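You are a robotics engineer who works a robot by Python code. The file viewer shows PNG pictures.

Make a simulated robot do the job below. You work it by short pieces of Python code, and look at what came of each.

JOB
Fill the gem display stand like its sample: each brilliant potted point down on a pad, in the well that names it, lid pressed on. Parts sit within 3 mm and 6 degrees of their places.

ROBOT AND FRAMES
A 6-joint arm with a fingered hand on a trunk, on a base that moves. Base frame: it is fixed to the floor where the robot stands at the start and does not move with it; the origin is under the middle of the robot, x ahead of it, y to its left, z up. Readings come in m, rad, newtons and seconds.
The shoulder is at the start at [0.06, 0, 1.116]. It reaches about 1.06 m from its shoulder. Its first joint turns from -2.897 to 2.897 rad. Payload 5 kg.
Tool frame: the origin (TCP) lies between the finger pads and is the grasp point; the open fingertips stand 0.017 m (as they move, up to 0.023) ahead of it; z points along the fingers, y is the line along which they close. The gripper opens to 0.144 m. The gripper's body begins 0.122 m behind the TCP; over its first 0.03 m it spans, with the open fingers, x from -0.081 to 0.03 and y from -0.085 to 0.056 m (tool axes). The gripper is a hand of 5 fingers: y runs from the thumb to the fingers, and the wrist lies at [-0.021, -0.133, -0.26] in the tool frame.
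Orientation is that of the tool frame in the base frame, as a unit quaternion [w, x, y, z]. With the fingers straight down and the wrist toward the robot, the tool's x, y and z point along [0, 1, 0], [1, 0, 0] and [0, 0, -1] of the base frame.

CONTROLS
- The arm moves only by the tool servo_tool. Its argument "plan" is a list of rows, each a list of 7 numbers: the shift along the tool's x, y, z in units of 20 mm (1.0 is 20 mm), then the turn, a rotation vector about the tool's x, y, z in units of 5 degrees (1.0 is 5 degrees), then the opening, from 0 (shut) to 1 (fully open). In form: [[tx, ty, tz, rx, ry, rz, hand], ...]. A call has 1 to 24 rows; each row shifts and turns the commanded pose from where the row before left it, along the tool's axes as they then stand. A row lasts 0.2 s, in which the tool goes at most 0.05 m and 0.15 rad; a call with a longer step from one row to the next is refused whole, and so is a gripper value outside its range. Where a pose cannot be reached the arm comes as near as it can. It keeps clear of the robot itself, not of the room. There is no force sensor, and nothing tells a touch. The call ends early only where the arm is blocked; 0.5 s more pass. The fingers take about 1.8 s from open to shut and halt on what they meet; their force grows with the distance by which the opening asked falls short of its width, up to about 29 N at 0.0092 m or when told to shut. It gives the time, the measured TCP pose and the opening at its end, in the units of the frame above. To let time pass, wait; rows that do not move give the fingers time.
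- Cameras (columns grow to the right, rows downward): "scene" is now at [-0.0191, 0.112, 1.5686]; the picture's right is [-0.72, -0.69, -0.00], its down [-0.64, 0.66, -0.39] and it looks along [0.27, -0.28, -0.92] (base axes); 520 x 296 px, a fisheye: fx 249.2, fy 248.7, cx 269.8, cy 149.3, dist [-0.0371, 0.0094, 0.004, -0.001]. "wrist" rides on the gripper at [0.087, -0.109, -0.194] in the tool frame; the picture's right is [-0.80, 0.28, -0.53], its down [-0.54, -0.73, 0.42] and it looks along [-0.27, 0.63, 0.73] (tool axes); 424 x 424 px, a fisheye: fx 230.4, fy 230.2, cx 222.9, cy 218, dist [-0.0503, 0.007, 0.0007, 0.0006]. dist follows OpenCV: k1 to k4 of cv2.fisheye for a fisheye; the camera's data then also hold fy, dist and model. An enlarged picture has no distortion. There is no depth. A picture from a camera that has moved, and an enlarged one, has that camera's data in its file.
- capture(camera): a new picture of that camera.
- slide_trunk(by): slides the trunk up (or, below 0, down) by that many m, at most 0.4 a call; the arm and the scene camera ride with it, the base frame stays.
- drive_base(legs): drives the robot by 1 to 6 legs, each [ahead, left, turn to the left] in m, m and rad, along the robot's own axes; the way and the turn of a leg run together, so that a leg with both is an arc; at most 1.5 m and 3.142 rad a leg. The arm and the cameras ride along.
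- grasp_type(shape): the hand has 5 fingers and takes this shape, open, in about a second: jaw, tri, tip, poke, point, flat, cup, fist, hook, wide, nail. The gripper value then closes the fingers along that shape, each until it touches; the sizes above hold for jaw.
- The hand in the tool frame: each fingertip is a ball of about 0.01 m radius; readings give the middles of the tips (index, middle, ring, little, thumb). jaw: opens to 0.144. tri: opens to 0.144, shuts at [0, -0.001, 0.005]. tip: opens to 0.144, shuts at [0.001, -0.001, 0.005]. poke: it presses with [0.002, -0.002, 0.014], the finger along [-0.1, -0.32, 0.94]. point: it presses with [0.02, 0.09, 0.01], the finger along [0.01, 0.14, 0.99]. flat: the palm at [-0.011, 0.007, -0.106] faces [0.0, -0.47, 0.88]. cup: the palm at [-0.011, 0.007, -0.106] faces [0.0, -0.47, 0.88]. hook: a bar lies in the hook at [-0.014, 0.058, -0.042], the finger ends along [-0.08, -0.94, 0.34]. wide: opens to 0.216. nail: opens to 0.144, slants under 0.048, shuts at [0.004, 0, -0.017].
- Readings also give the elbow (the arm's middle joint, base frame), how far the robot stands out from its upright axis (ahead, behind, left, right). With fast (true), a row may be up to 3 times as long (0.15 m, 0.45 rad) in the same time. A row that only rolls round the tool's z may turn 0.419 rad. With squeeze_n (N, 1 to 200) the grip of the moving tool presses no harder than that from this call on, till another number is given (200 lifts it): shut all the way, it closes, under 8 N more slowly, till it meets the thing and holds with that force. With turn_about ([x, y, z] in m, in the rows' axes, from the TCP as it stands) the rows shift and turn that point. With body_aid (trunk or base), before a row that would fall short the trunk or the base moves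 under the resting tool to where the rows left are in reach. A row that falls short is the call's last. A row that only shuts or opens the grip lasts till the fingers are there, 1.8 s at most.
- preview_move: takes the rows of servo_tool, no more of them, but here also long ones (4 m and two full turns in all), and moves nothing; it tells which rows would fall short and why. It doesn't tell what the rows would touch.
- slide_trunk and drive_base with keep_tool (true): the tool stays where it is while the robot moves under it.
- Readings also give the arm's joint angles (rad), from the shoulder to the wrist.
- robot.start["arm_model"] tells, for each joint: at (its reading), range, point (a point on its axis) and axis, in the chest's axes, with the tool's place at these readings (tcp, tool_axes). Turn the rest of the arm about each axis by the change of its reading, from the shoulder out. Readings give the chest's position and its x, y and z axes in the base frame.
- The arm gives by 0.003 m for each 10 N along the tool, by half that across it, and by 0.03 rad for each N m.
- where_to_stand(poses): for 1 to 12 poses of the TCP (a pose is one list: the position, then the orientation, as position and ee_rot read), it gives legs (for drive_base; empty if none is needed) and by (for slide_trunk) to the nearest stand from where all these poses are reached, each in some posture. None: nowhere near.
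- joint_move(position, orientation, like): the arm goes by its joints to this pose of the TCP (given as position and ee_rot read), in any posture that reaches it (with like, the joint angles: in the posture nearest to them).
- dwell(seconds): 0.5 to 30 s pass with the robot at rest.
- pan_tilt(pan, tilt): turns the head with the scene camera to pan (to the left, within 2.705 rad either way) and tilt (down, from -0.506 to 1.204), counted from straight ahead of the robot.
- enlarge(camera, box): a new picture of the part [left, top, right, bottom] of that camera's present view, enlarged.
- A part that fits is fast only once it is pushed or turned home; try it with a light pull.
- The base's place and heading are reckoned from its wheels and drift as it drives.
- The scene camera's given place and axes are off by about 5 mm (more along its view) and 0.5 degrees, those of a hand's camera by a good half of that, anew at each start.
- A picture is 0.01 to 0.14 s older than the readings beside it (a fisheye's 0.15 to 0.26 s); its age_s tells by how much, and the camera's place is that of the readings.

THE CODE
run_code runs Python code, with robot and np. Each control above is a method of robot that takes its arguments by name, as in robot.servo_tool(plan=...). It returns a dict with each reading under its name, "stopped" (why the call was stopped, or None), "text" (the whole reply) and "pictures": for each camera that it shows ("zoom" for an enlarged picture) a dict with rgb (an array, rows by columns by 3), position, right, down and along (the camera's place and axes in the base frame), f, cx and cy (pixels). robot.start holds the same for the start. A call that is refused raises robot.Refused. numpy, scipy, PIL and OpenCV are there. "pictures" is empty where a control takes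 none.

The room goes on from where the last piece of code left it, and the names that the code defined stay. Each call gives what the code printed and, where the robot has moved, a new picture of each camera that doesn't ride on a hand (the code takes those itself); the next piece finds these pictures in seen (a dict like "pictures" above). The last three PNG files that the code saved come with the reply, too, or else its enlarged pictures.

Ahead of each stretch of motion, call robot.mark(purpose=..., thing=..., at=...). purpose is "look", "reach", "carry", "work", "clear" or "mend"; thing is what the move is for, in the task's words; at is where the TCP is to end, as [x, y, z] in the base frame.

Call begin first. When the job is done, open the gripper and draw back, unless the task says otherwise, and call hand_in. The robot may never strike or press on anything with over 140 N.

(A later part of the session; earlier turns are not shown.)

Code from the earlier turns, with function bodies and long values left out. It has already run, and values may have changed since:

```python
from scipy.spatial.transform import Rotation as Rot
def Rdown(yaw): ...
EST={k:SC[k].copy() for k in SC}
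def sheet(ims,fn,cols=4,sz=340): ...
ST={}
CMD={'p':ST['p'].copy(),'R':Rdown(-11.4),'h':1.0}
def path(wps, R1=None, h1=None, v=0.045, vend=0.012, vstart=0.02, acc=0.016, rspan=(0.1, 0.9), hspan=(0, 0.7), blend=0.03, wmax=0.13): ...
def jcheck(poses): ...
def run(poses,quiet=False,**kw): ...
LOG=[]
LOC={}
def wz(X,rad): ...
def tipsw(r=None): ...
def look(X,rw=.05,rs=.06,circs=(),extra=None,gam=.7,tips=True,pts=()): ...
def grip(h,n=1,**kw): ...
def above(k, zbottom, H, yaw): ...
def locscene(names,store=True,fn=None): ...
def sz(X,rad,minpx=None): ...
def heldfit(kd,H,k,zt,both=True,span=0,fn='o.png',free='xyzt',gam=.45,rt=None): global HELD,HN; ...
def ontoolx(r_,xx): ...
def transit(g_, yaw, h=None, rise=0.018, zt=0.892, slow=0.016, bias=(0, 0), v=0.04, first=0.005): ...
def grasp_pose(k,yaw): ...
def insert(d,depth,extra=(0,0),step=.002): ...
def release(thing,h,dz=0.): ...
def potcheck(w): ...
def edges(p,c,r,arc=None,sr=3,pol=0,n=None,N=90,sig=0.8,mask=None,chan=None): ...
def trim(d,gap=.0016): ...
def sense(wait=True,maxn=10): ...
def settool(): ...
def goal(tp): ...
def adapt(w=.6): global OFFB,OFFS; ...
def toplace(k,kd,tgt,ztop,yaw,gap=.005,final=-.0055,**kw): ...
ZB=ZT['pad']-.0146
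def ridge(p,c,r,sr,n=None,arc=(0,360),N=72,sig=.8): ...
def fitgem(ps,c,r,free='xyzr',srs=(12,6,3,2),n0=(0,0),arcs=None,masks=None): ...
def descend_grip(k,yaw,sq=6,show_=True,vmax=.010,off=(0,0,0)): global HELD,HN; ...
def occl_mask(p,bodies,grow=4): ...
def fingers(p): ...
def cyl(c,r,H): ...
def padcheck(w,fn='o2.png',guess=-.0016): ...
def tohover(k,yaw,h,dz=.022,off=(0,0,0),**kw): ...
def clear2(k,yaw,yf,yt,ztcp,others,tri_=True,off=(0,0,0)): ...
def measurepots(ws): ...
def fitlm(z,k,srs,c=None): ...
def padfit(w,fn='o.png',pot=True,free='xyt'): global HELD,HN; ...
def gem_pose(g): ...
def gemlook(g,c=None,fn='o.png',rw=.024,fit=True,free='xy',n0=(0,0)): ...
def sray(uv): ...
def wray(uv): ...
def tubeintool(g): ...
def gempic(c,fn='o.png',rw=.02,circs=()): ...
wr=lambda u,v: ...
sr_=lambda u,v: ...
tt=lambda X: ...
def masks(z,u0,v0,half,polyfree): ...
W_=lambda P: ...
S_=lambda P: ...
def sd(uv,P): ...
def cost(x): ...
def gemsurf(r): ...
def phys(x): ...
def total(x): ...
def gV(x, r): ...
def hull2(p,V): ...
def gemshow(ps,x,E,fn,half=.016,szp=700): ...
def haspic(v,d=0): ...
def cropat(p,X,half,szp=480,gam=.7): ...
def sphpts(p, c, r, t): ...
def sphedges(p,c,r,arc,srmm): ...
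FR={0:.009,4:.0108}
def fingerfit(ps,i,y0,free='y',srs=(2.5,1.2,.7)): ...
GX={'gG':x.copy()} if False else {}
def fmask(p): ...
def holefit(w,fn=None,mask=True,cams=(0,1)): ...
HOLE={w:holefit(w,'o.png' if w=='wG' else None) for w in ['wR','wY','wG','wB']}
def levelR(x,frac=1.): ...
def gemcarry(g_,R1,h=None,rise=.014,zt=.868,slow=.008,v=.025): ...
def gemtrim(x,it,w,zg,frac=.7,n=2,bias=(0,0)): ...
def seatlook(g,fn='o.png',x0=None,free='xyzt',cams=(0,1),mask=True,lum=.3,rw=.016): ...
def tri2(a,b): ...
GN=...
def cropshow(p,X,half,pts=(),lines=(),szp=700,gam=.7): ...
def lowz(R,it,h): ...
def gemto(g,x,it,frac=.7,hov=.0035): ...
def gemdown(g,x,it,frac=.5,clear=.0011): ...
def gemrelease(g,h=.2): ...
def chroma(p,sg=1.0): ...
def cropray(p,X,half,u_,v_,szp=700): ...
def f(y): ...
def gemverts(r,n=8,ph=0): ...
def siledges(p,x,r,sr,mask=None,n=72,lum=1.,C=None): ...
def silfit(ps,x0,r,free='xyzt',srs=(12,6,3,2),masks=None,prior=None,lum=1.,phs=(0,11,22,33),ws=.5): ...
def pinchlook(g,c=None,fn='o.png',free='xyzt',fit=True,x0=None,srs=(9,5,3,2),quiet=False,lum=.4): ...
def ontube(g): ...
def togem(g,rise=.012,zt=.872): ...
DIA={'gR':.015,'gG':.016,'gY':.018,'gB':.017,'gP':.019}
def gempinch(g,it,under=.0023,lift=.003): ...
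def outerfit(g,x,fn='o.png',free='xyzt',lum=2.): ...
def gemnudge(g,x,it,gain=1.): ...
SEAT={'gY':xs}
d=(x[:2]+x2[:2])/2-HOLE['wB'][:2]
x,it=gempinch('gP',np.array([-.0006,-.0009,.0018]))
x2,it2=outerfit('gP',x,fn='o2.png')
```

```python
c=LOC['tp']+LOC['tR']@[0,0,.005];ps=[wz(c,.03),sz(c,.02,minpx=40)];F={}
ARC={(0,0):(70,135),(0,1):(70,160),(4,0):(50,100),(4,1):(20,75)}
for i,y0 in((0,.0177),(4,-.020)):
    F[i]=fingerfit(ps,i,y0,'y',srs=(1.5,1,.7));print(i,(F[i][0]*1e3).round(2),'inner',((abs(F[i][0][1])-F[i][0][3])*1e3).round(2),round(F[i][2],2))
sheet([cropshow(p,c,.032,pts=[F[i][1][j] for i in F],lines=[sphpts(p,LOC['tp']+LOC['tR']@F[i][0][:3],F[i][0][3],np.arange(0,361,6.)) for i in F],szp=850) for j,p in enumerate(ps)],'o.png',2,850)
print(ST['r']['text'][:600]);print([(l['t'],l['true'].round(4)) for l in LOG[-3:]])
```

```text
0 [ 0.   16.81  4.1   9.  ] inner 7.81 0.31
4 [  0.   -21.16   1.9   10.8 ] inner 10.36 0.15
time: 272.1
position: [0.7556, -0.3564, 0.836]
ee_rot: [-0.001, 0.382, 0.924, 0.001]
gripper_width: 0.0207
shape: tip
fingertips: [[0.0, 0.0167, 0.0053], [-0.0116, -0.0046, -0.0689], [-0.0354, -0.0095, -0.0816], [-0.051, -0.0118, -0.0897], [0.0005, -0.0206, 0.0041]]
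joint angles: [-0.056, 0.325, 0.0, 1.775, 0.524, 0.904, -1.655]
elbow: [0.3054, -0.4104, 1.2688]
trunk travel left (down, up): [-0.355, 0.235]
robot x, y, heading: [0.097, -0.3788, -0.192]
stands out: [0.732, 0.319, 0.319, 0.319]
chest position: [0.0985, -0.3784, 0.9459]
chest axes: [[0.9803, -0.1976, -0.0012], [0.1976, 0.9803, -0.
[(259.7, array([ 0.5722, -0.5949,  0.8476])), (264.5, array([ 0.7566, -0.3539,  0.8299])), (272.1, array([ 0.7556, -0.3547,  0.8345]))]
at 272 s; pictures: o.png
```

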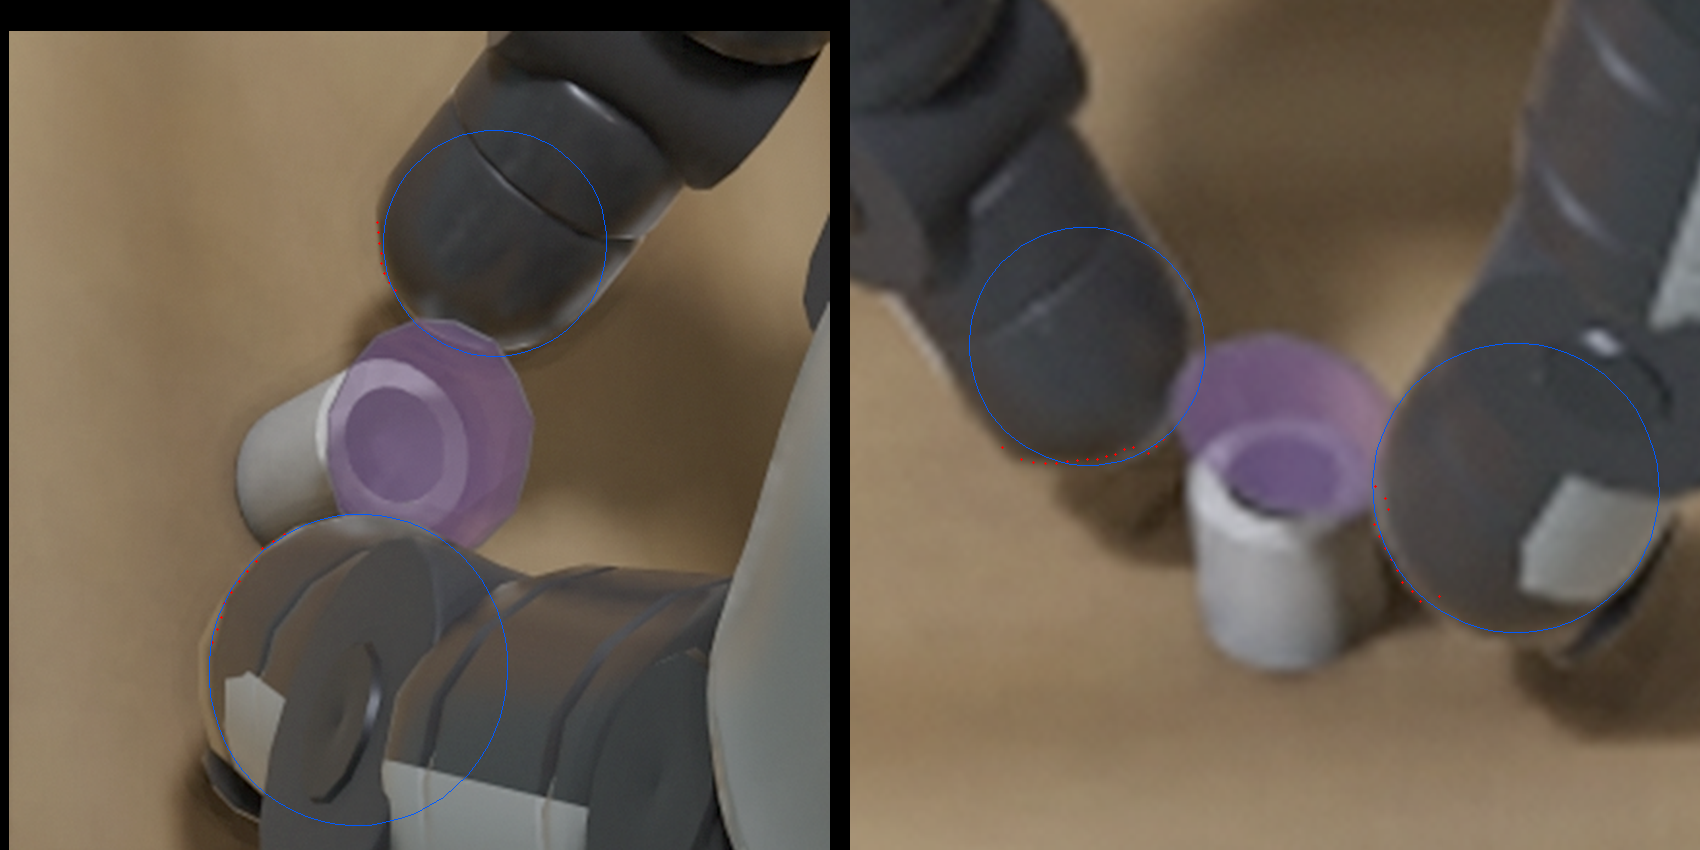

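```python
robot.mark(purpose='mend',thing=GN['gP'],at=(LOC['tp']-[0,0,.0036]).tolist())
p1=CMD['p'].copy();R=CMD['R'];h=CMD['h']
run([(p1-[0,0,.0018],R,h),(p1-[0,0,.0036],R,h),(p1-[0,0,.0036],R,h),(p1-[0,0,.0036],R,.16)],squeeze_n=2);sense()
x0=GX['gP'].copy();x,it,nt=pinchlook('gP',x0=x0,srs=(14,9,5,3,2))
```

```text
t 273.4 pos [ 0.7562 -0.3554  0.8315] err mm [1.2 2.4 2.2] rot err deg [0.04 0.11 0.08] w 0.0229 J [-0.056, 0.33, 0.0, 1.777, 0.531, 0.897, -1.66] chest z 0.9459
  tips [[0.0001, 0.0209, 0.0053], [-0.0122, -0.0049, -0.067], [-0.0349, -0.0097, -0.0778], [-0.052, -0.0122, -0.0879], [0.0003, -0.0221, 0.0042]]
scene lm {'dR': 0.1, 'dY': 0.05, 'dG': 0.04, 'dB': 0.12, 'lid1': 0.01, 'lid2': 0.08, 'lid4': 0.04}
true-read mm [ 0.01  0.47 -1.02] true-cmd mm [1.22 2.79 1.28] rot true-cmd [ 0.06 -0.14 -0.1 ] true [ 0.75621 -0.35503  0.83058]
gem in tool [0.03 0.44 2.25] lean to tool x,y [ -2.2 -13. ] | world tilt [10.8 -7.9 36.4] at [ 0.7565 -0.3547  0.8283] m 0.036 [96, 92] [-0.05 -0.13]
at 274 s; pictures: scene, o.png
```

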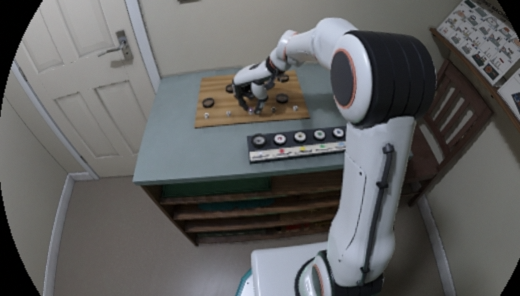

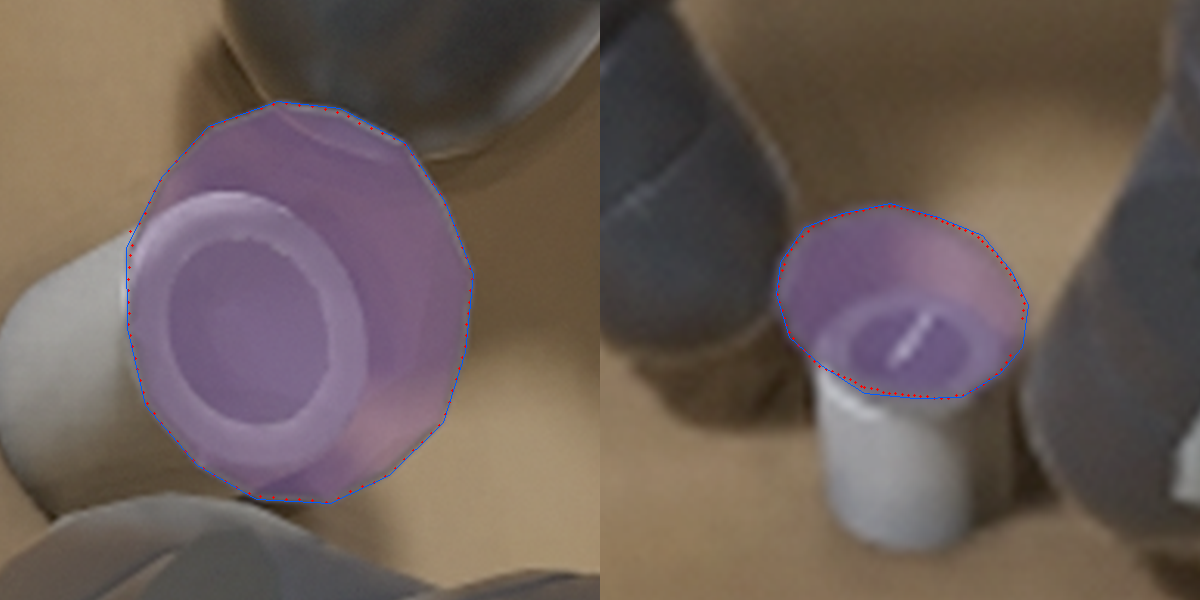

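```python
GX['gP']=x.copy();GO2=np.array([-.0004,-.0001,.003])
R1=Rot.from_rotvec(np.r_[x[3:5],0]*.83).as_matrix()@CMD['R']
nail=np.array([0,-.0005-(.144*.16+.0006)/2-.0108-.005,.0163]);print('nail above board',round((x[2]+(R1@(nail-GO2))[2]-ZB)*1e3,2))
tg=x[:3]-R1@GO2;g_=CMD['p']+(tg-LOC['tp']);pp=path([g_],R1=R1,v=.002,vstart=.002,vend=.002,rspan=(0,1))
rv=Rot.from_matrix(R1@CMD['R'].T).as_rotvec();p0=CMD['p'].copy();R0=CMD['R'].copy()
pp=[(p0+(g_-p0)*s,Rot.from_rotvec(rv*s).as_matrix()@R0,.16) for s in(.2,.5,.8,1)]
jcheck(pp);robot.mark(purpose='mend',thing=GN['gP'],at=tg.tolist())
if x[2]+(R1@(nail-GO2))[2]-ZB>.0005:
    run(pp);sense();x,it,nt=pinchlook('gP',x0=x)
```

```text
nail above board 0.42
ik err 0.0 min|J6| 0.9 max step 0.1 end [ 0.03  0.32  0.    1.88  0.86  0.94 -2.01]
at 274 s; pictures: none, as the robot has not moved
```

```python
GO2=np.array([-.0004,-.0001,.0033]);R1=Rot.from_rotvec(np.r_[x[3:5],0]*.68).as_matrix()@CMD['R']
print('nail above board',round((x[2]+(R1@(nail-GO2))[2]-ZB)*1e3,2))
tg=x[:3]-R1@GO2;g_=CMD['p']+(tg-LOC['tp']);rv=Rot.from_matrix(R1@CMD['R'].T).as_rotvec();p0=CMD['p'].copy();R0=CMD['R'].copy()
pp=[(p0+(g_-p0)*min(1,s*1.5),Rot.from_rotvec(rv*s).as_matrix()@R0,.16) for s in(.12,.32,.55,.76,.91,1)]
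robot.mark(purpose='mend',thing=GN['gP'],at=tg.tolist())
run(pp);sense();x,it,nt=pinchlook('gP',x0=x)
```

```text
nail above board 1.59
t 275.2 pos [ 0.7562 -0.3555  0.8326] err mm [1.4 2.1 2.3] rot err deg [0.01 0.06 0.06] w 0.0229 J [0.012, 0.316, 0.0, 1.859, 0.796, 0.923, -1.937] chest z 0.946
  tips [[0.0001, 0.0209, 0.0053], [-0.0122, -0.0049, -0.067], [-0.0349, -0.0097, -0.0778], [-0.052, -0.0122, -0.0879], [0.0003, -0.0221, 0.0042]]
scene lm {'dR': 0.1, 'dY': 0.06, 'dG': 0.07, 'dB': 0.1, 'lid1': 0.04, 'lid2': 0.08, 'lid4': 0.16}
true-read mm [-0.3   0.52 -0.21] true-cmd mm [1.13 2.48 1.75] rot true-cmd [-0.09 -0.01  0.03] true [ 0.7559  -0.35508  0.83209]
gem in tool [-0.39  0.15  3.91] lean to tool x,y [-1.4 -4.3] | world tilt [11.3 -7.4 -8.5] at [ 0.7566 -0.3548  0.8282] m 0.03 [88, 96] [-0.   -0.12]
at 276 s; pictures: scene, o.png
```

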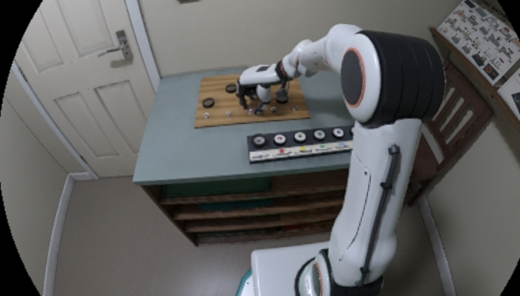

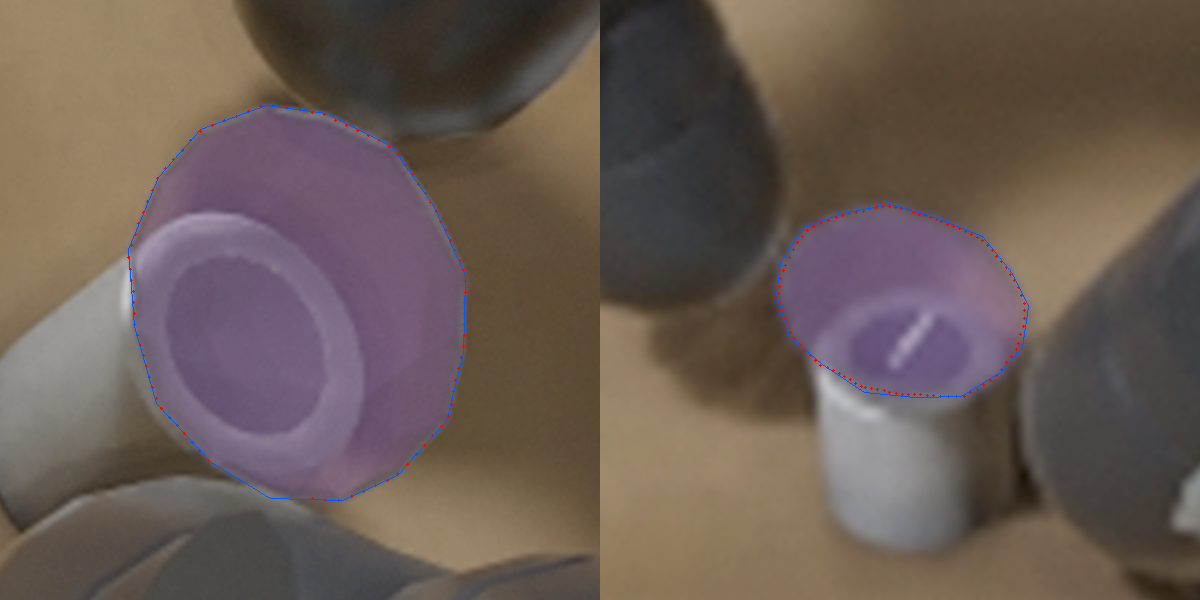

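```python
GX['gP']=x.copy();h=(DIA['gP']-.0023)/.144;p1=CMD['p']+CMD['R']@(it-np.array([-.0004,-.0002,.0029]));R=CMD['R']
run([(p1,R,.16),(p1,R,h),(p1,R,h)],squeeze_n=2);sense();x,it,nt=pinchlook('gP',x0=x)
def fingernow(fn=None):
    c=LOC['tp']+LOC['tR']@[0,0,.005];ps=[wz(c,.03),sz(c,.02,minpx=40)];gap=.144*CMD['h']+.0006
    print('thumb inner',((fingerfit(ps,4,-.0008-gap/2-FR[4],'y',srs=(1.5,1,.7))[0][1]+FR[4])*1e3).round(2),'asked',round((-.0005-gap/2)*1e3,2))
fingernow()
```

```text
t 277.0 pos [ 0.7545 -0.3554  0.8316] err mm [-0.6  1.8  2.2] rot err deg [-0.1   0.1   0.05] w 0.0154 J [0.01, 0.318, 0.0, 1.859, 0.798, 0.92, -1.937] chest z 0.9459
  tips [[0.001, 0.0154, 0.0042], [-0.0114, -0.0049, -0.0723], [-0.0354, -0.0088, -0.0834], [-0.0518, -0.0108, -0.0916], [0.0002, -0.0192, 0.0042]]
scene lm {'dR': 0.1, 'dY': 0.05, 'dG': 0.06, 'dB': 0.11, 'lid1': 0.04, 'lid2': 0.08, 'lid4': 0.13}
true-read mm [ 1.33  1.13 -0.44] true-cmd mm [0.73 2.82 1.77] rot true-cmd [-0.18  0.07 -0.06] true [ 0.75583 -0.35437  0.83116]
gem in tool [-1.11 -0.63  0.74] lean to tool x,y [ -1.  -28.4] | world tilt [ 28.9 -25.6  26.3] at [ 0.7562 -0.3555  0.8303] m 0.033 [70, 80] [-0.11 -0.22]
thumb inner -7.77 asked -9.15
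at 277 s; pictures: scene, o.png
```

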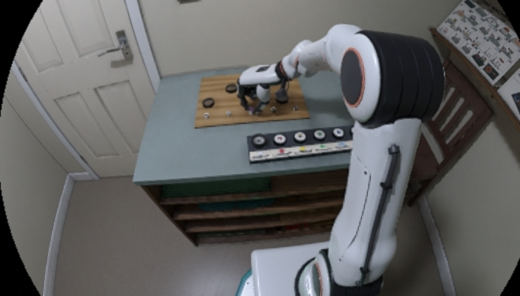

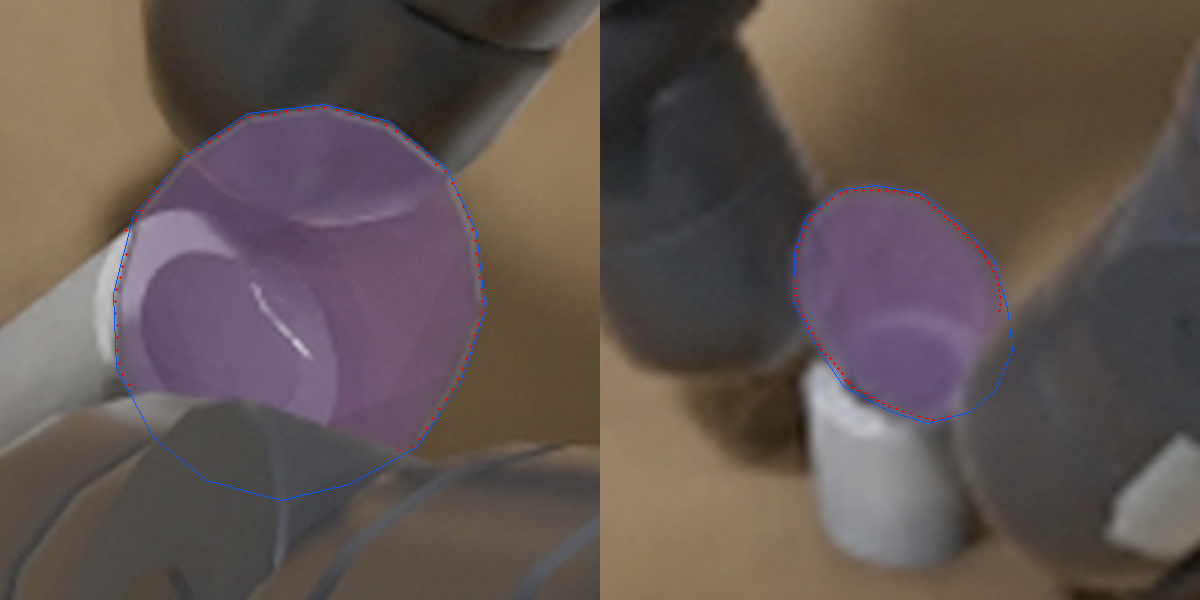

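```python
def culet(x):
    n=Rot.from_rotvec([x[3],x[4],0]).apply([0,0,1.]);u=-n[:2]/np.linalg.norm(n[:2]);cu=x[:3]-n*.89*x[6];T=EST['tP'];v=np.array([-u[1],u[0]])
    print('tilt',np.degrees(np.arccos(n[2])).round(1),'culet along,across,up',(np.r_[(cu-T)[:2]@u,(cu-T)[:2]@v,cu[2]-T[2]]*1e3).round(2),'centre along',round((x[:3]-T)[:2]@u*1e3,2));return cu,u
x,it,nt=pinchlook('gP',x0=x,fn=None);cu,u=culet(x)
d=np.r_[EST['tP'][:2]+u*.0017-cu[:2],.0011];print(d*1e3)
robot.mark(purpose='mend',thing=GN['gP'],at=(LOC['tp']+d).tolist())
p0=CMD['p'].copy();R=CMD['R'];h=CMD['h']
run([(p0+d*[.4,.4,1],R,h),(p0+d,R,h)]);sense();x[:3]+=d;x,it,nt=pinchlook('gP',x0=x);cu,u=culet(x)
```

```text
gem in tool [-1.09 -0.66  0.71] lean to tool x,y [ -1.  -28.4] | world tilt [ 28.8 -25.7  26.6] at [ 0.7562 -0.3555  0.8303] m 0.033 [70, 80] [-0.11 -0.22]
tilt 38.6 culet along,across,up [ 4.68 -0.17  0.46] centre along -0.58
[-2.11052 -2.11366  1.1    ]
t 278.4 pos [ 0.754  -0.3587  0.8324] err mm [1.  0.6 1.9] rot err deg [-0.1   0.1   0.05] w 0.0155 J [0.016, 0.312, 0.0, 1.864, 0.796, 0.925, -1.941] chest z 0.9459
  tips [[0.0006, 0.0193, 0.0053], [-0.0113, -0.0048, -0.067], [-0.0349, -0.0105, -0.0793], [-0.0515, -0.0118, -0.0882], [0.0002, -0.0199, 0.0041]]
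scene lm {'dR': 0.1, 'dY': 0.06, 'dG': 0.06, 'dB': 0.11, 'lid1': 0.04, 'lid2': 0.07, 'lid4': 0.15}
true-read mm [-0.06  2.18 -0.44] true-cmd mm [0.75 2.38 1.37] rot true-cmd [-0.11 -0.01  0.02] true [ 0.75374 -0.35692  0.83186]
gem in tool [-1.23  2.14  2.76] lean to tool x,y [ -0.4 -27.5] | world tilt [ 27.7 -25.4  27.5] at [ 0.7564 -0.3559  0.8294] m 0.029 [79, 90] [-0.03 -0.13]
tilt 37.6 culet along,across,up [ 4.36 -0.59 -0.53] centre along -0.79
at 279 s; pictures: scene, o.png
```

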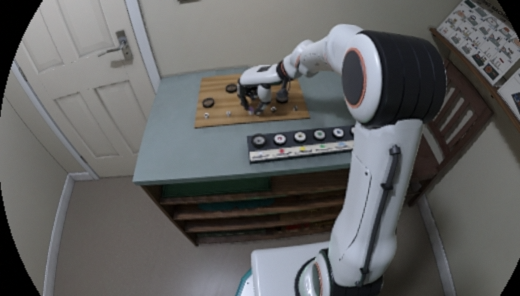

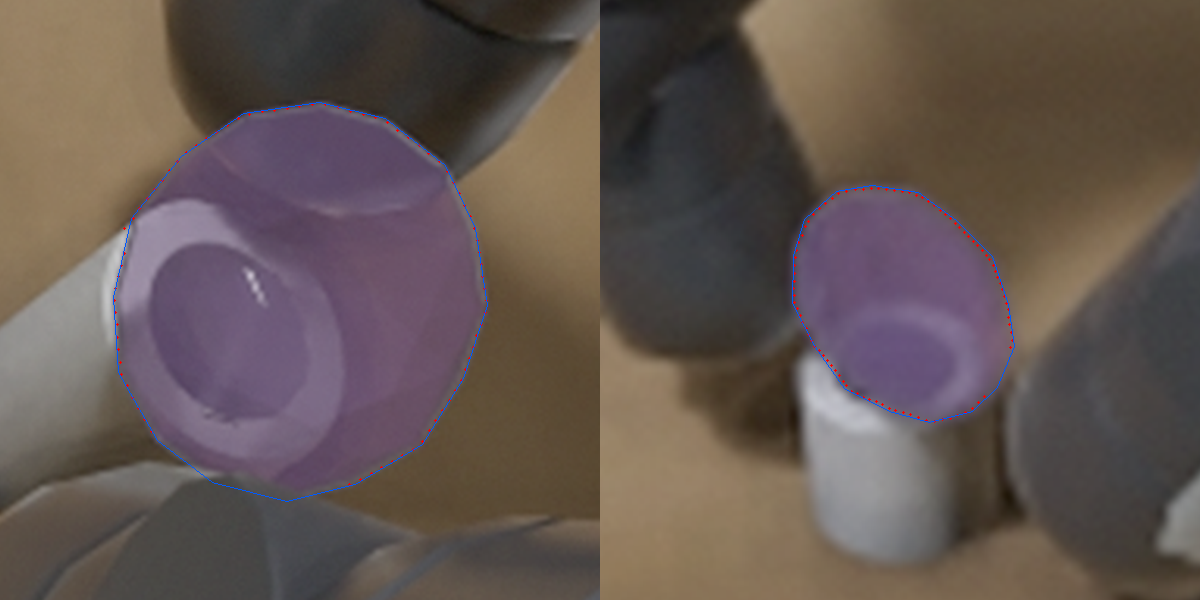

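```python
GX['gP']=x.copy();T=EST['tP'];U=np.r_[u,0];Vv=np.array([-u[1],u[0],0]);across=(x[:3]-T)@Vv
def idx(h): return np.array([-.0004,.144*h/2+.0003+.0093,.0044])
def idxpose(uc,zc,h,R): return T+U*uc+Vv*across*.5+[0,0,zc]-R@idx(h)
R1=Rdown(45);off=LOC['tp']-CMD['p'];tg=idxpose(.0072,.0238,.16,R1)
robot.mark(purpose='mend',thing=GN['gP'],at=tg.tolist())
p0=CMD['p'].copy();R0=CMD['R'].copy()
run([(p0,R0,.16)],squeeze_n=3,quiet=True)
pp=path([np.r_[p0[:2],tg[2]-off[2]+.001],tg-off],R1=R1,v=.005,vstart=.003,vend=.003,acc=.002,blend=.004,rspan=(.35,.95));jcheck(pp);print(len(pp))
run(pp);sense();x,it,nt=pinchlook('gP',x0=x);cu,u_=culet(x)
def idxnow():
    c=LOC['tp']+LOC['tR']@idx(CMD['h'])-T;print('index centre along,across,up',(np.r_[c@U,c@Vv,c[2]]*1e3).round(2))
idxnow()
```

```text
Traceback (most recent call last):
  File "code144", line 8, in <module>
    pp=path([np.r_[p0[:2],tg[2]-off[2]+.001],tg-off],R1=R1,v=.005,vstart=.003,vend=.003,acc=.002,blend=.004,rspan=(.35,.95));jcheck(pp);print(len(pp))
                                                                                                                             ~~~~~~^^^^
  File "code12", line 42, in jcheck
    q,e=ik(C.T@(p-o),C.T@R,q);Q.append(q);E=max(E,e)
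        ~~^^^^^^^^^^^^^^^^^^^
  File "code5", line 18, in ik
    s=least_squares(f,np.clip(qi[idx],RNG[idx,0]+1e-4,RNG[idx,1]-1e-4),bounds=(RNG[idx,0],RNG[idx,1]))
                              ~~^^^^^
IndexError: only integers, slices (`:`), ellipsis (`...`), numpy.newaxis (`None`) and integer or boolean arrays are valid indices
at 279 s; pictures: scene
```

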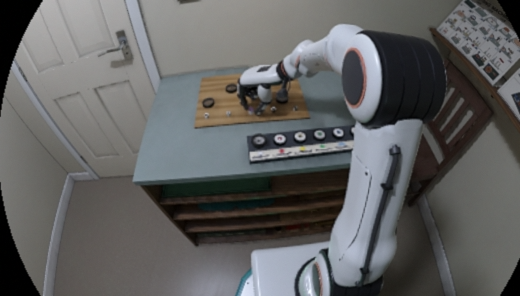

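```python
def fing(h): return np.array([-.0004,.144*h/2+.0003+.0093,.0044])
def idxpose(uc,zc,h,R): return EST['tP']+U*uc+Vv*across*.5+[0,0,zc]-R@fing(h)
def idxnow():
    c=LOC['tp']+LOC['tR']@fing(CMD['h'])-EST['tP'];print('index centre along,across,up',(np.r_[c@U,c@Vv,c[2]]*1e3).round(2))
idx=[0,1,3,4,5,6]
sense(wait=False);x,it,nt=pinchlook('gP',x0=x);cu,u_=culet(x);idxnow()
```

```text
scene lm {'dR': 0.12, 'dY': 0.07, 'dG': 0.06, 'dB': 0.13, 'lid1': 0.08, 'lid2': 0.15, 'lid3': 1.45, 'lid4': 0.09}
true-read mm [-0.02  2.19 -0.42] true-cmd mm [0.8  2.39 1.39] rot true-cmd [-0.12 -0.01  0.02] true [ 0.75378 -0.35691  0.83188]
gem in tool [-0.92  2.89  3.56] lean to tool x,y [  1.7 -19.3] | world tilt [ 19.9 -20.6  27.7] at [ 0.7568 -0.3551  0.8288] m 0.032 [96, 96] [-0.03 -0.14]
tilt 28.7 culet along,across,up [ 4.19 -0.31 -1.9 ] centre along 0.14
index centre along,across,up [18.27 -0.6   7.52]
at 280 s; pictures: o.png
```

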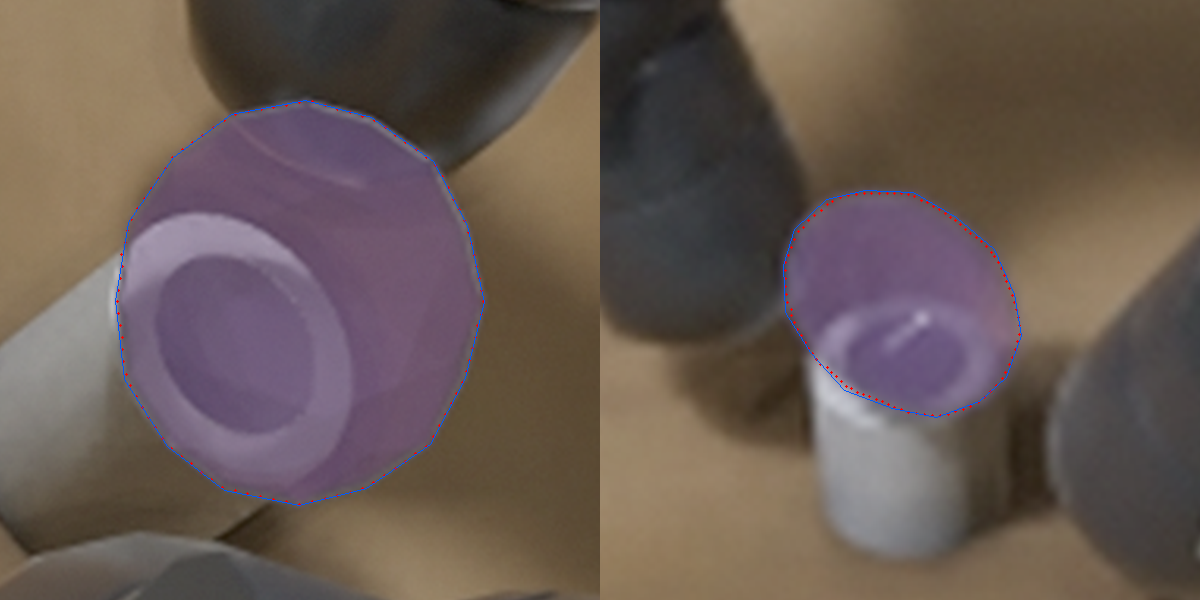

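```python
GX['gP']=x.copy();across=(x[:3]-EST['tP'])@Vv;R1=Rdown(45);off=LOC['tp']-CMD['p'];tg=idxpose(.009,.0218,.16,R1)
robot.mark(purpose='mend',thing=GN['gP'],at=tg.tolist());p0=CMD['p'].copy()
pp=path([p0+U*.0015+[0,0,.002],np.r_[(p0+U*.0015)[:2],tg[2]-off[2]+.001],tg-off],R1=R1,v=.005,vstart=.003,vend=.003,acc=.002,blend=.004,rspan=(.35,.95));jcheck(pp);print(len(pp))
run(pp);sense();x,it,nt=pinchlook('gP',x0=x,srs=(14,9,5,3,2));cu,u_=culet(x);idxnow()
```

```text
ik err 0.0 min|J6| 0.93 max step 0.08 end [-0.03  0.29  0.    1.79  0.5   0.94 -1.66]
7
t 281.3 pos [ 0.7463 -0.364   0.8505] err mm [-0.4  1.5  2.4] rot err deg [-0.04 -0.11 -0.03] w 0.0208 J [-0.038, 0.284, 0.0, 1.789, 0.499, 0.935, -1.655] chest z 0.9459
  tips [[0.0006, 0.0205, 0.0058], [-0.0113, -0.0048, -0.067], [-0.0349, -0.0105, -0.0793], [-0.0515, -0.0118, -0.0882], [0.0001, -0.0232, 0.004]]
scene lm {'dR': 0.1, 'dY': 0.04, 'dG': 0.06, 'dB': 0.12, 'lid1': 0.06, 'lid2': 0.08, 'lid3': 0.13, 'lid4': 0.08}
true-read mm [ 0.26  0.66 -0.8 ] true-cmd mm [0.   2.13 1.71] rot true-cmd [ 0.   -0.2  -0.15] true [ 0.74666 -0.36334  0.8498 ]
gem in tool [-1.11 12.98 21.07] lean to tool x,y [  0.1 -25.5] | world tilt [ 18.5 -19.   28. ] at [ 0.7567 -0.355   0.8288] m 0.04 [82, 84] [-0.02 -0.11]
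tilt 26.6 culet along,across,up [ 3.94 -0.18 -2.07] centre along 0.16
index centre along,across,up [ 8.28  0.18 22.17]
at 282 s; pictures: scene, o.png
```

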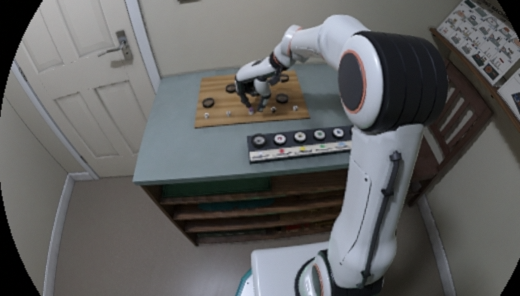

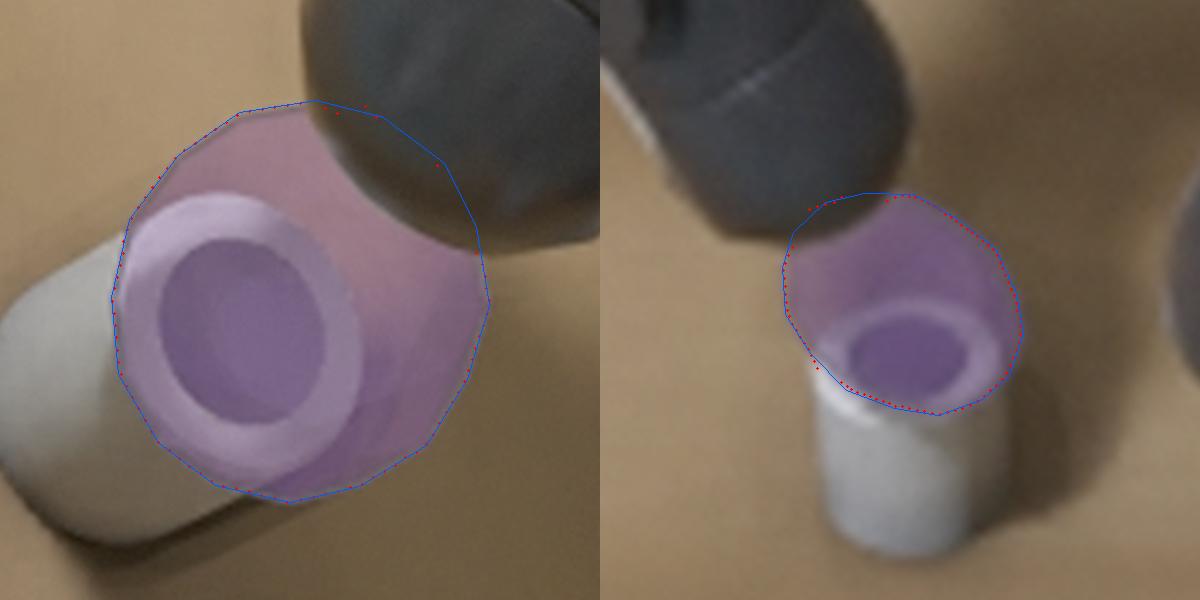

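```python
def pinchlook2(g,x0,**kw):
    global fmask
    old=fmask;fmask=lambda p:[None]+old(p)
    try:return pinchlook(g,x0=x0,**kw)
    finally:fmask=old
def pressto(uc,zc,steps):
    tg=idxpose(uc,zc,CMD['h'],CMD['R']);d=tg-LOC['tp'];p0=CMD['p'].copy()
    run([(p0+d*[a,a,b],CMD['R'],CMD['h']) for a,b in steps],quiet=True);sense();idxnow()
pressto(.0115,.0158,[(.1,.35),(.4,.6),(.75,.82),(1,1)])
x0=x.copy();x0[3:5]*=.25;x0[2]=.8284;x,it,nt=pinchlook2('gP',x0,srs=(14,9,5,3,2))
```

```text
scene lm {'dR': 0.1, 'dY': 0.05, 'dG': 0.05, 'dB': 0.13, 'lid1': 0.02, 'lid2': 0.06, 'lid4': 0.06}
true-read mm [ 0.03 -0.23 -0.39] true-cmd mm [0.69 2.55 1.43] rot true-cmd [ 0.04 -0.25 -0.13] true [ 0.74983 -0.36083  0.84321]
index centre along,across,up [12.28 -0.45 15.6 ]
gem in tool [-0.63  8.89 15.29] lean to tool x,y [-0.9  1.5] | world tilt [-0.4  1.5 28.1] at [ 0.7566 -0.355   0.8279] m 0.036 [79, 83] [ 0.   -0.05]
at 284 s; pictures: scene, o.png
```

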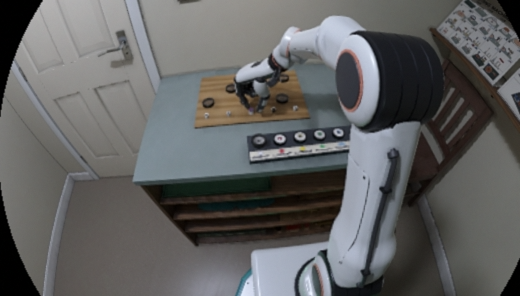

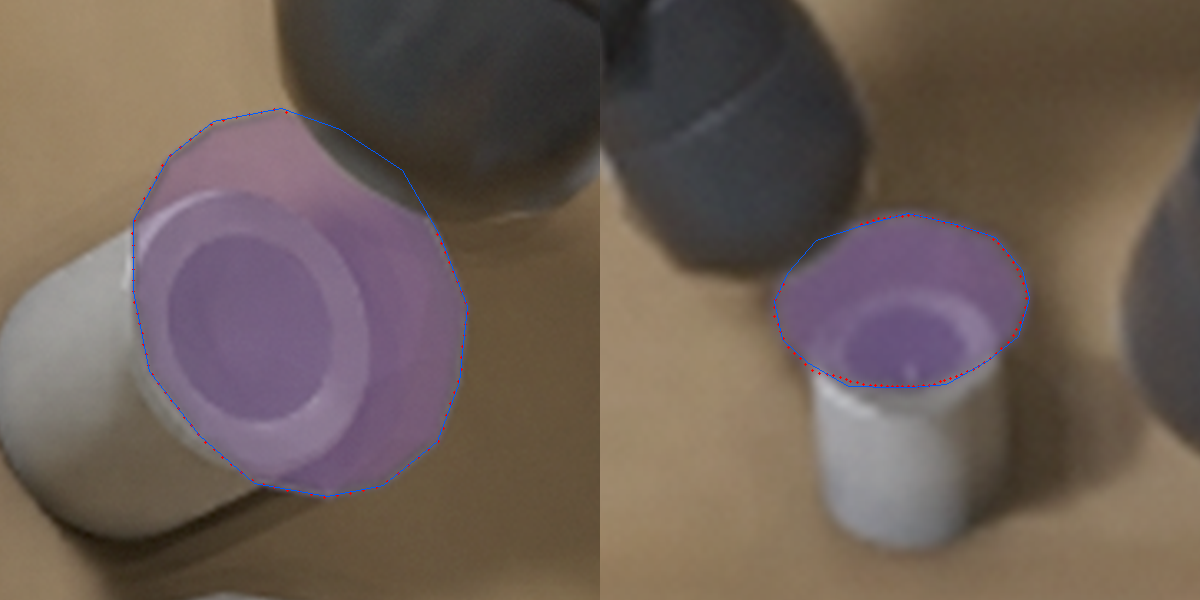

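```python
GX['gP']=x.copy();GX['gP'][2]=.8282;GOFF=np.array([-.0004,0,.0023])
tg=GX['gP'][:3]-Rdown(45)@GOFF;robot.mark(purpose='reach',thing=GN['gP'],at=tg.tolist());g_=CMD['p']+tg-LOC['tp'];p0=CMD['p'].copy();R=CMD['R'];d=g_-p0
run([(p0+d*[.3,.3,-.06],R,.16),(p0+d*[.75,.75,.02],R,.16),(p0+d*[1,1,.25],R,.16),(p0+d*[1,1,.55],R,.16),(p0+d*[1,1,.82],R,.16),(g_,R,.16)]);sense();x,it,nt=pinchlook('gP',x0=GX['gP']);fingernow()
```

```text
t 285.0 pos [ 0.7565 -0.3547  0.832 ] err mm [0.8 2.6 2.9] rot err deg [-0.04 -0.11 -0.03] w 0.0208 J [-0.056, 0.328, 0.0, 1.778, 0.532, 0.894, -1.658] chest z 0.9459
  tips [[0.0006, 0.0205, 0.0058], [-0.0113, -0.0048, -0.067], [-0.0349, -0.0105, -0.0793], [-0.0515, -0.0118, -0.0882], [0.0001, -0.0232, 0.004]]
scene lm {'dR': 0.1, 'dY': 0.04, 'dG': 0.05, 'dB': 0.13, 'lid1': 0.01, 'lid2': 0.08, 'lid4': 0.05}
true-read mm [-0.31 -0.15 -1.41] true-cmd mm [0.63 2.41 1.72] rot true-cmd [ 0.02 -0.26 -0.16] true [ 0.75629 -0.35485  0.83079]
gem in tool [-0.19  0.01  2.61] lean to tool x,y [-0.3  1.7] | world tilt [-1.   1.2 28.1] at [ 0.7564 -0.355   0.8282] m 0.033 [96, 94] [-0.03 -0.08]
thumb inner -12.34 asked -12.32
at 286 s; pictures: scene, o.png
```

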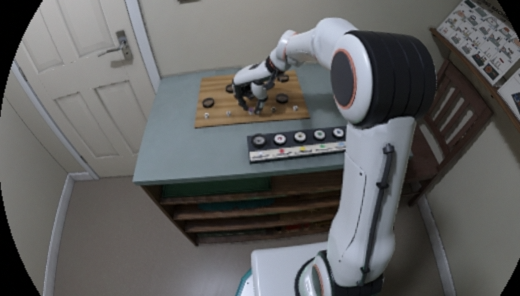

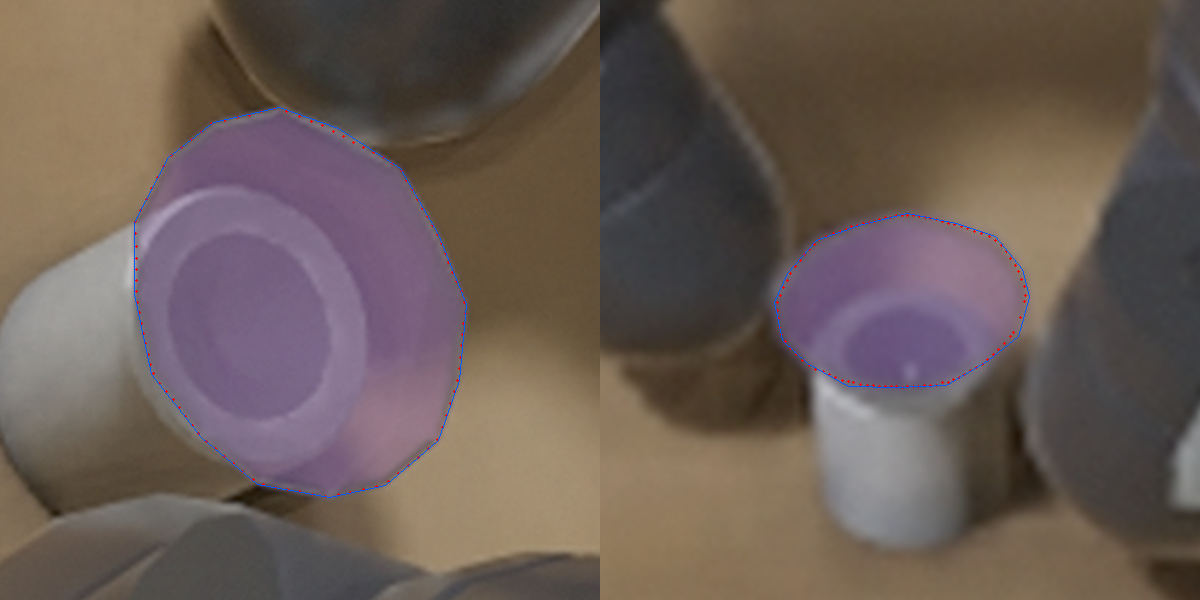

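```python
GX['gP']=x.copy();h=(DIA['gP']-.0023)/.144
grip(h,n=2,squeeze_n=1);sense();x,it,nt=pinchlook('gP',x0=x);fingernow()
```

```text
t 286.4 pos [ 0.7566 -0.3547  0.8323] err mm [0.9 2.6 3.2] rot err deg [-0.04 -0.11 -0.03] w 0.0182 J [-0.056, 0.328, 0.0, 1.778, 0.532, 0.894, -1.658] chest z 0.9459
  tips [[0.0007, 0.0175, 0.0063], [-0.0116, -0.0046, -0.0687], [-0.0345, -0.0097, -0.0805], [-0.0515, -0.0124, -0.0892], [-0.0004, -0.0213, 0.0032]]
scene lm {'dR': 0.1, 'dY': 0.04, 'dG': 0.04, 'dB': 0.13, 'lid1': 0.0, 'lid2': 0.08, 'lid4': 0.04}
true-read mm [-0.28 -0.19 -1.45] true-cmd mm [0.65 2.37 1.78] rot true-cmd [-0.   -0.27 -0.16] true [ 0.75632 -0.35489  0.83085]
gem in tool [-0.03 -0.28  2.26] lean to tool x,y [ -4.3 -13.3] | world tilt [12.6 -6.7 32.4] at [ 0.7562 -0.3551  0.8286] m 0.031 [72, 75] [-0.07 -0.12]
thumb inner -9.29 asked -9.15
at 287 s; pictures: scene, o.png
```

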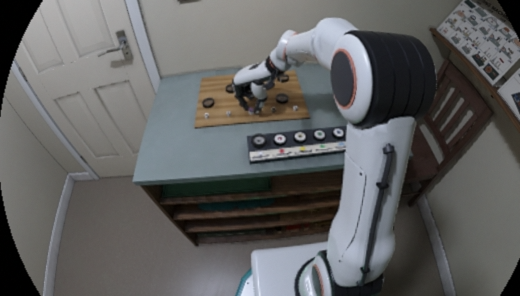

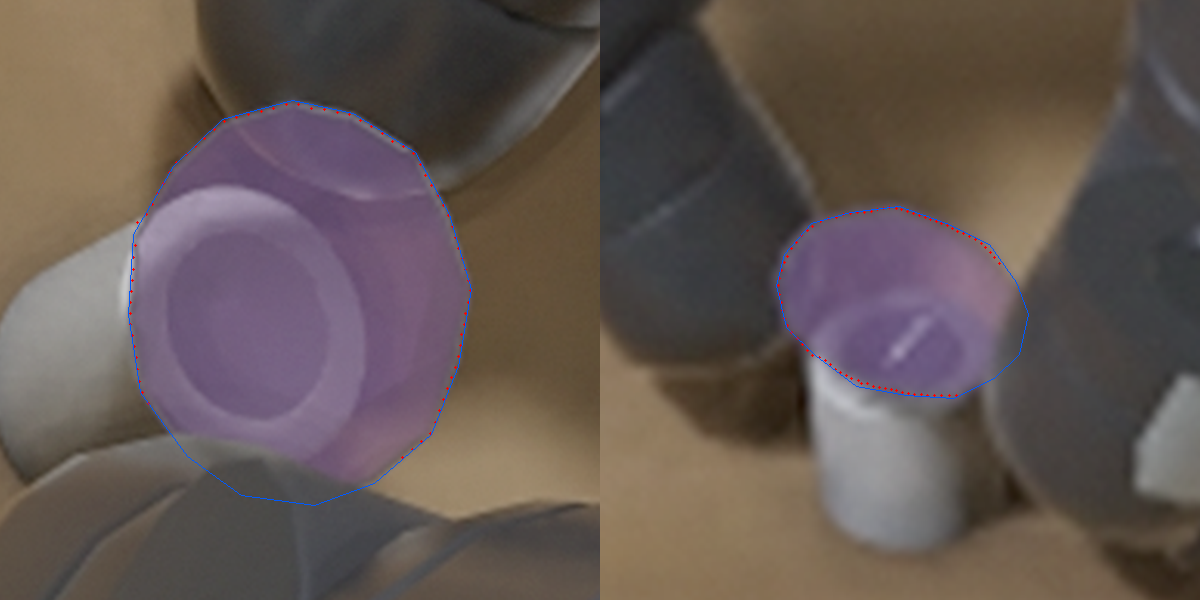

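```python
GX['gP']=x.copy();cu,u=culet(x);u=(u+np.array([.707,.707])*.5);u/=np.linalg.norm(u);U=np.r_[u,0];Vv=np.array([-u[1],u[0],0]);across=0;R=CMD['R'];off=np.array([.00067,.0025,.00145])
a=idxpose(.0108,.0198,.16,R)-off;b=idxpose(.0123,.0152,.16,R)-off
robot.mark(purpose='mend',thing=GN['gP'],at=(b+off).tolist());p0=CMD['p'].copy()
run([(p0,R,.16)],squeeze_n=1,quiet=True)
pp=path([np.r_[p0[:2],a[2]+.001],a],v=.0055,vstart=.003,vend=.003,acc=.002,blend=.004)+[(a+(b-a)*[s,s,t],R,.16) for s,t in((.35,.45),(.75,.78),(1,1))]
print(len(pp));run(pp);sense();idxnow()
x0=x.copy();x0[3:5]=0;x0[2]=.8282;x,it,nt=pinchlook2('gP',x0,srs=(14,9,5,3,2))
```

```text
tilt 14.3 culet along,across,up [ 1.8   0.21 -2.87] centre along -0.28
10
t 290.0 pos [ 0.7468 -0.3591  0.8441] err mm [-0.6  2.8  2.7] rot err deg [-0.04 -0.11 -0.03] w 0.0225 J [-0.045, 0.293, 0.0, 1.796, 0.515, 0.918, -1.656] chest z 0.9459
  tips [[0.0013, 0.0215, 0.0065], [-0.0122, -0.0044, -0.0677], [-0.0347, -0.01, -0.0793], [-0.0525, -0.0118, -0.0881], [0.0007, -0.0231, 0.0041]]
scene lm {'dR': 0.11, 'dY': 0.05, 'dG': 0.05, 'dB': 0.13, 'lid1': 0.0, 'lid2': 0.09, 'lid4': 0.06}
true-read mm [ 0.54 -0.08 -1.05] true-cmd mm [-0.07  2.6   1.62] rot true-cmd [ 0.02 -0.18 -0.15] true [ 0.74734 -0.35928  0.84305]
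index centre along,across,up [11.97  0.61 15.43]
gem in tool [-3.4   9.69 15.02] lean to tool x,y [-2.5  1.8] | world tilt [ 0.5  2.9 34.3] at [ 0.7567 -0.3549  0.8281] m 0.034 [76, 76] [ 0.   -0.06]
at 291 s; pictures: scene, o.png
```

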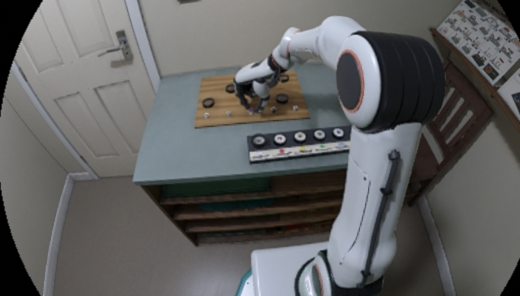

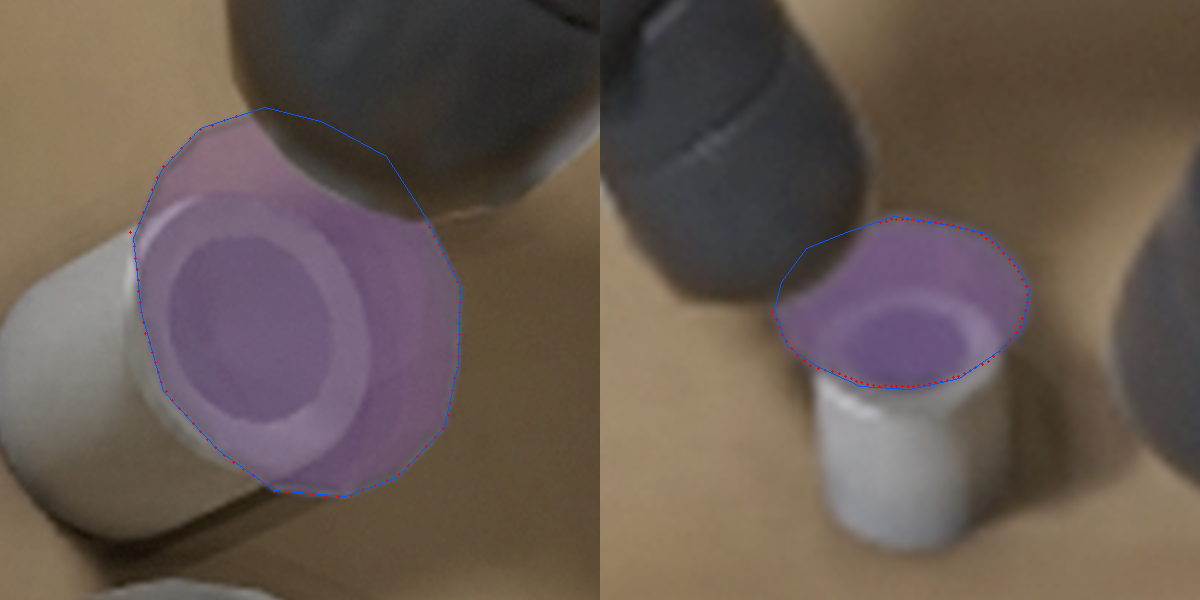

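```python
GX['gP']=x.copy();GX['gP'][2]=.8282;GO2=np.array([-.0003,-.0006,.0031])
R0=CMD['R'].copy();rv=-R0[:,0]*np.radians(4.);R1=Rot.from_rotvec(rv).as_matrix()@R0
print('tool y now points',R1[:,1].round(3),'nail above board',round((.8282+(R1@(nail-GO2))[2]-ZB)*1e3,2));assert R1[2,1]>0
tg=GX['gP'][:3]-R1@GO2;robot.mark(purpose='reach',thing=GN['gP'],at=tg.tolist());g_=tg-np.array([.0006,.0025,.0017]);p0=CMD['p'].copy();d=g_-p0
run([(p0+d*[a,a,b],Rot.from_rotvec(rv*c).as_matrix()@R0,.16) for a,b,c in((.3,-.06,.2),(.75,.02,.5),(1,.25,.8),(1,.55,1),(1,.82,1),(1,1,1))]);sense();x,it,nt=pinchlook('gP',x0=GX['gP']);fingernow()
```

```text
tool y now points [0.705 0.705 0.07 ] nail above board 3.57
t 292.0 pos [ 0.7563 -0.356   0.8313] err mm [0.2 0.9 1.7] rot err deg [ 0.14  0.11 -0.07] w 0.0225 J [-0.028, 0.316, 0.0, 1.82, 0.656, 0.888, -1.78] chest z 0.9459
  tips [[0.0013, 0.0215, 0.0065], [-0.0122, -0.0044, -0.0677], [-0.0347, -0.01, -0.0793], [-0.0525, -0.0118, -0.0881], [0.0007, -0.0231, 0.0041]]
scene lm {'dR': 0.12, 'dY': 0.06, 'dG': 0.04, 'dB': 0.15, 'lid1': 0.05, 'lid2': 0.07, 'lid3': 0.17, 'lid4': 0.05}
true-read mm [0.05 1.29 0.27] true-cmd mm [0.23 2.06 2.14] rot true-cmd [ 0.03  0.05 -0.11] true [ 0.75635 -0.35481  0.83177]
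gem in tool [-0.26  0.07  3.79] lean to tool x,y [-2.1  6. ] | world tilt [  0.1   2.9 -10.9] at [ 0.7568 -0.3548  0.828 ] m 0.032 [96, 96] [ 0.01 -0.06]
thumb inner -12.22 asked -12.32
at 293 s; pictures: scene, o.png
```

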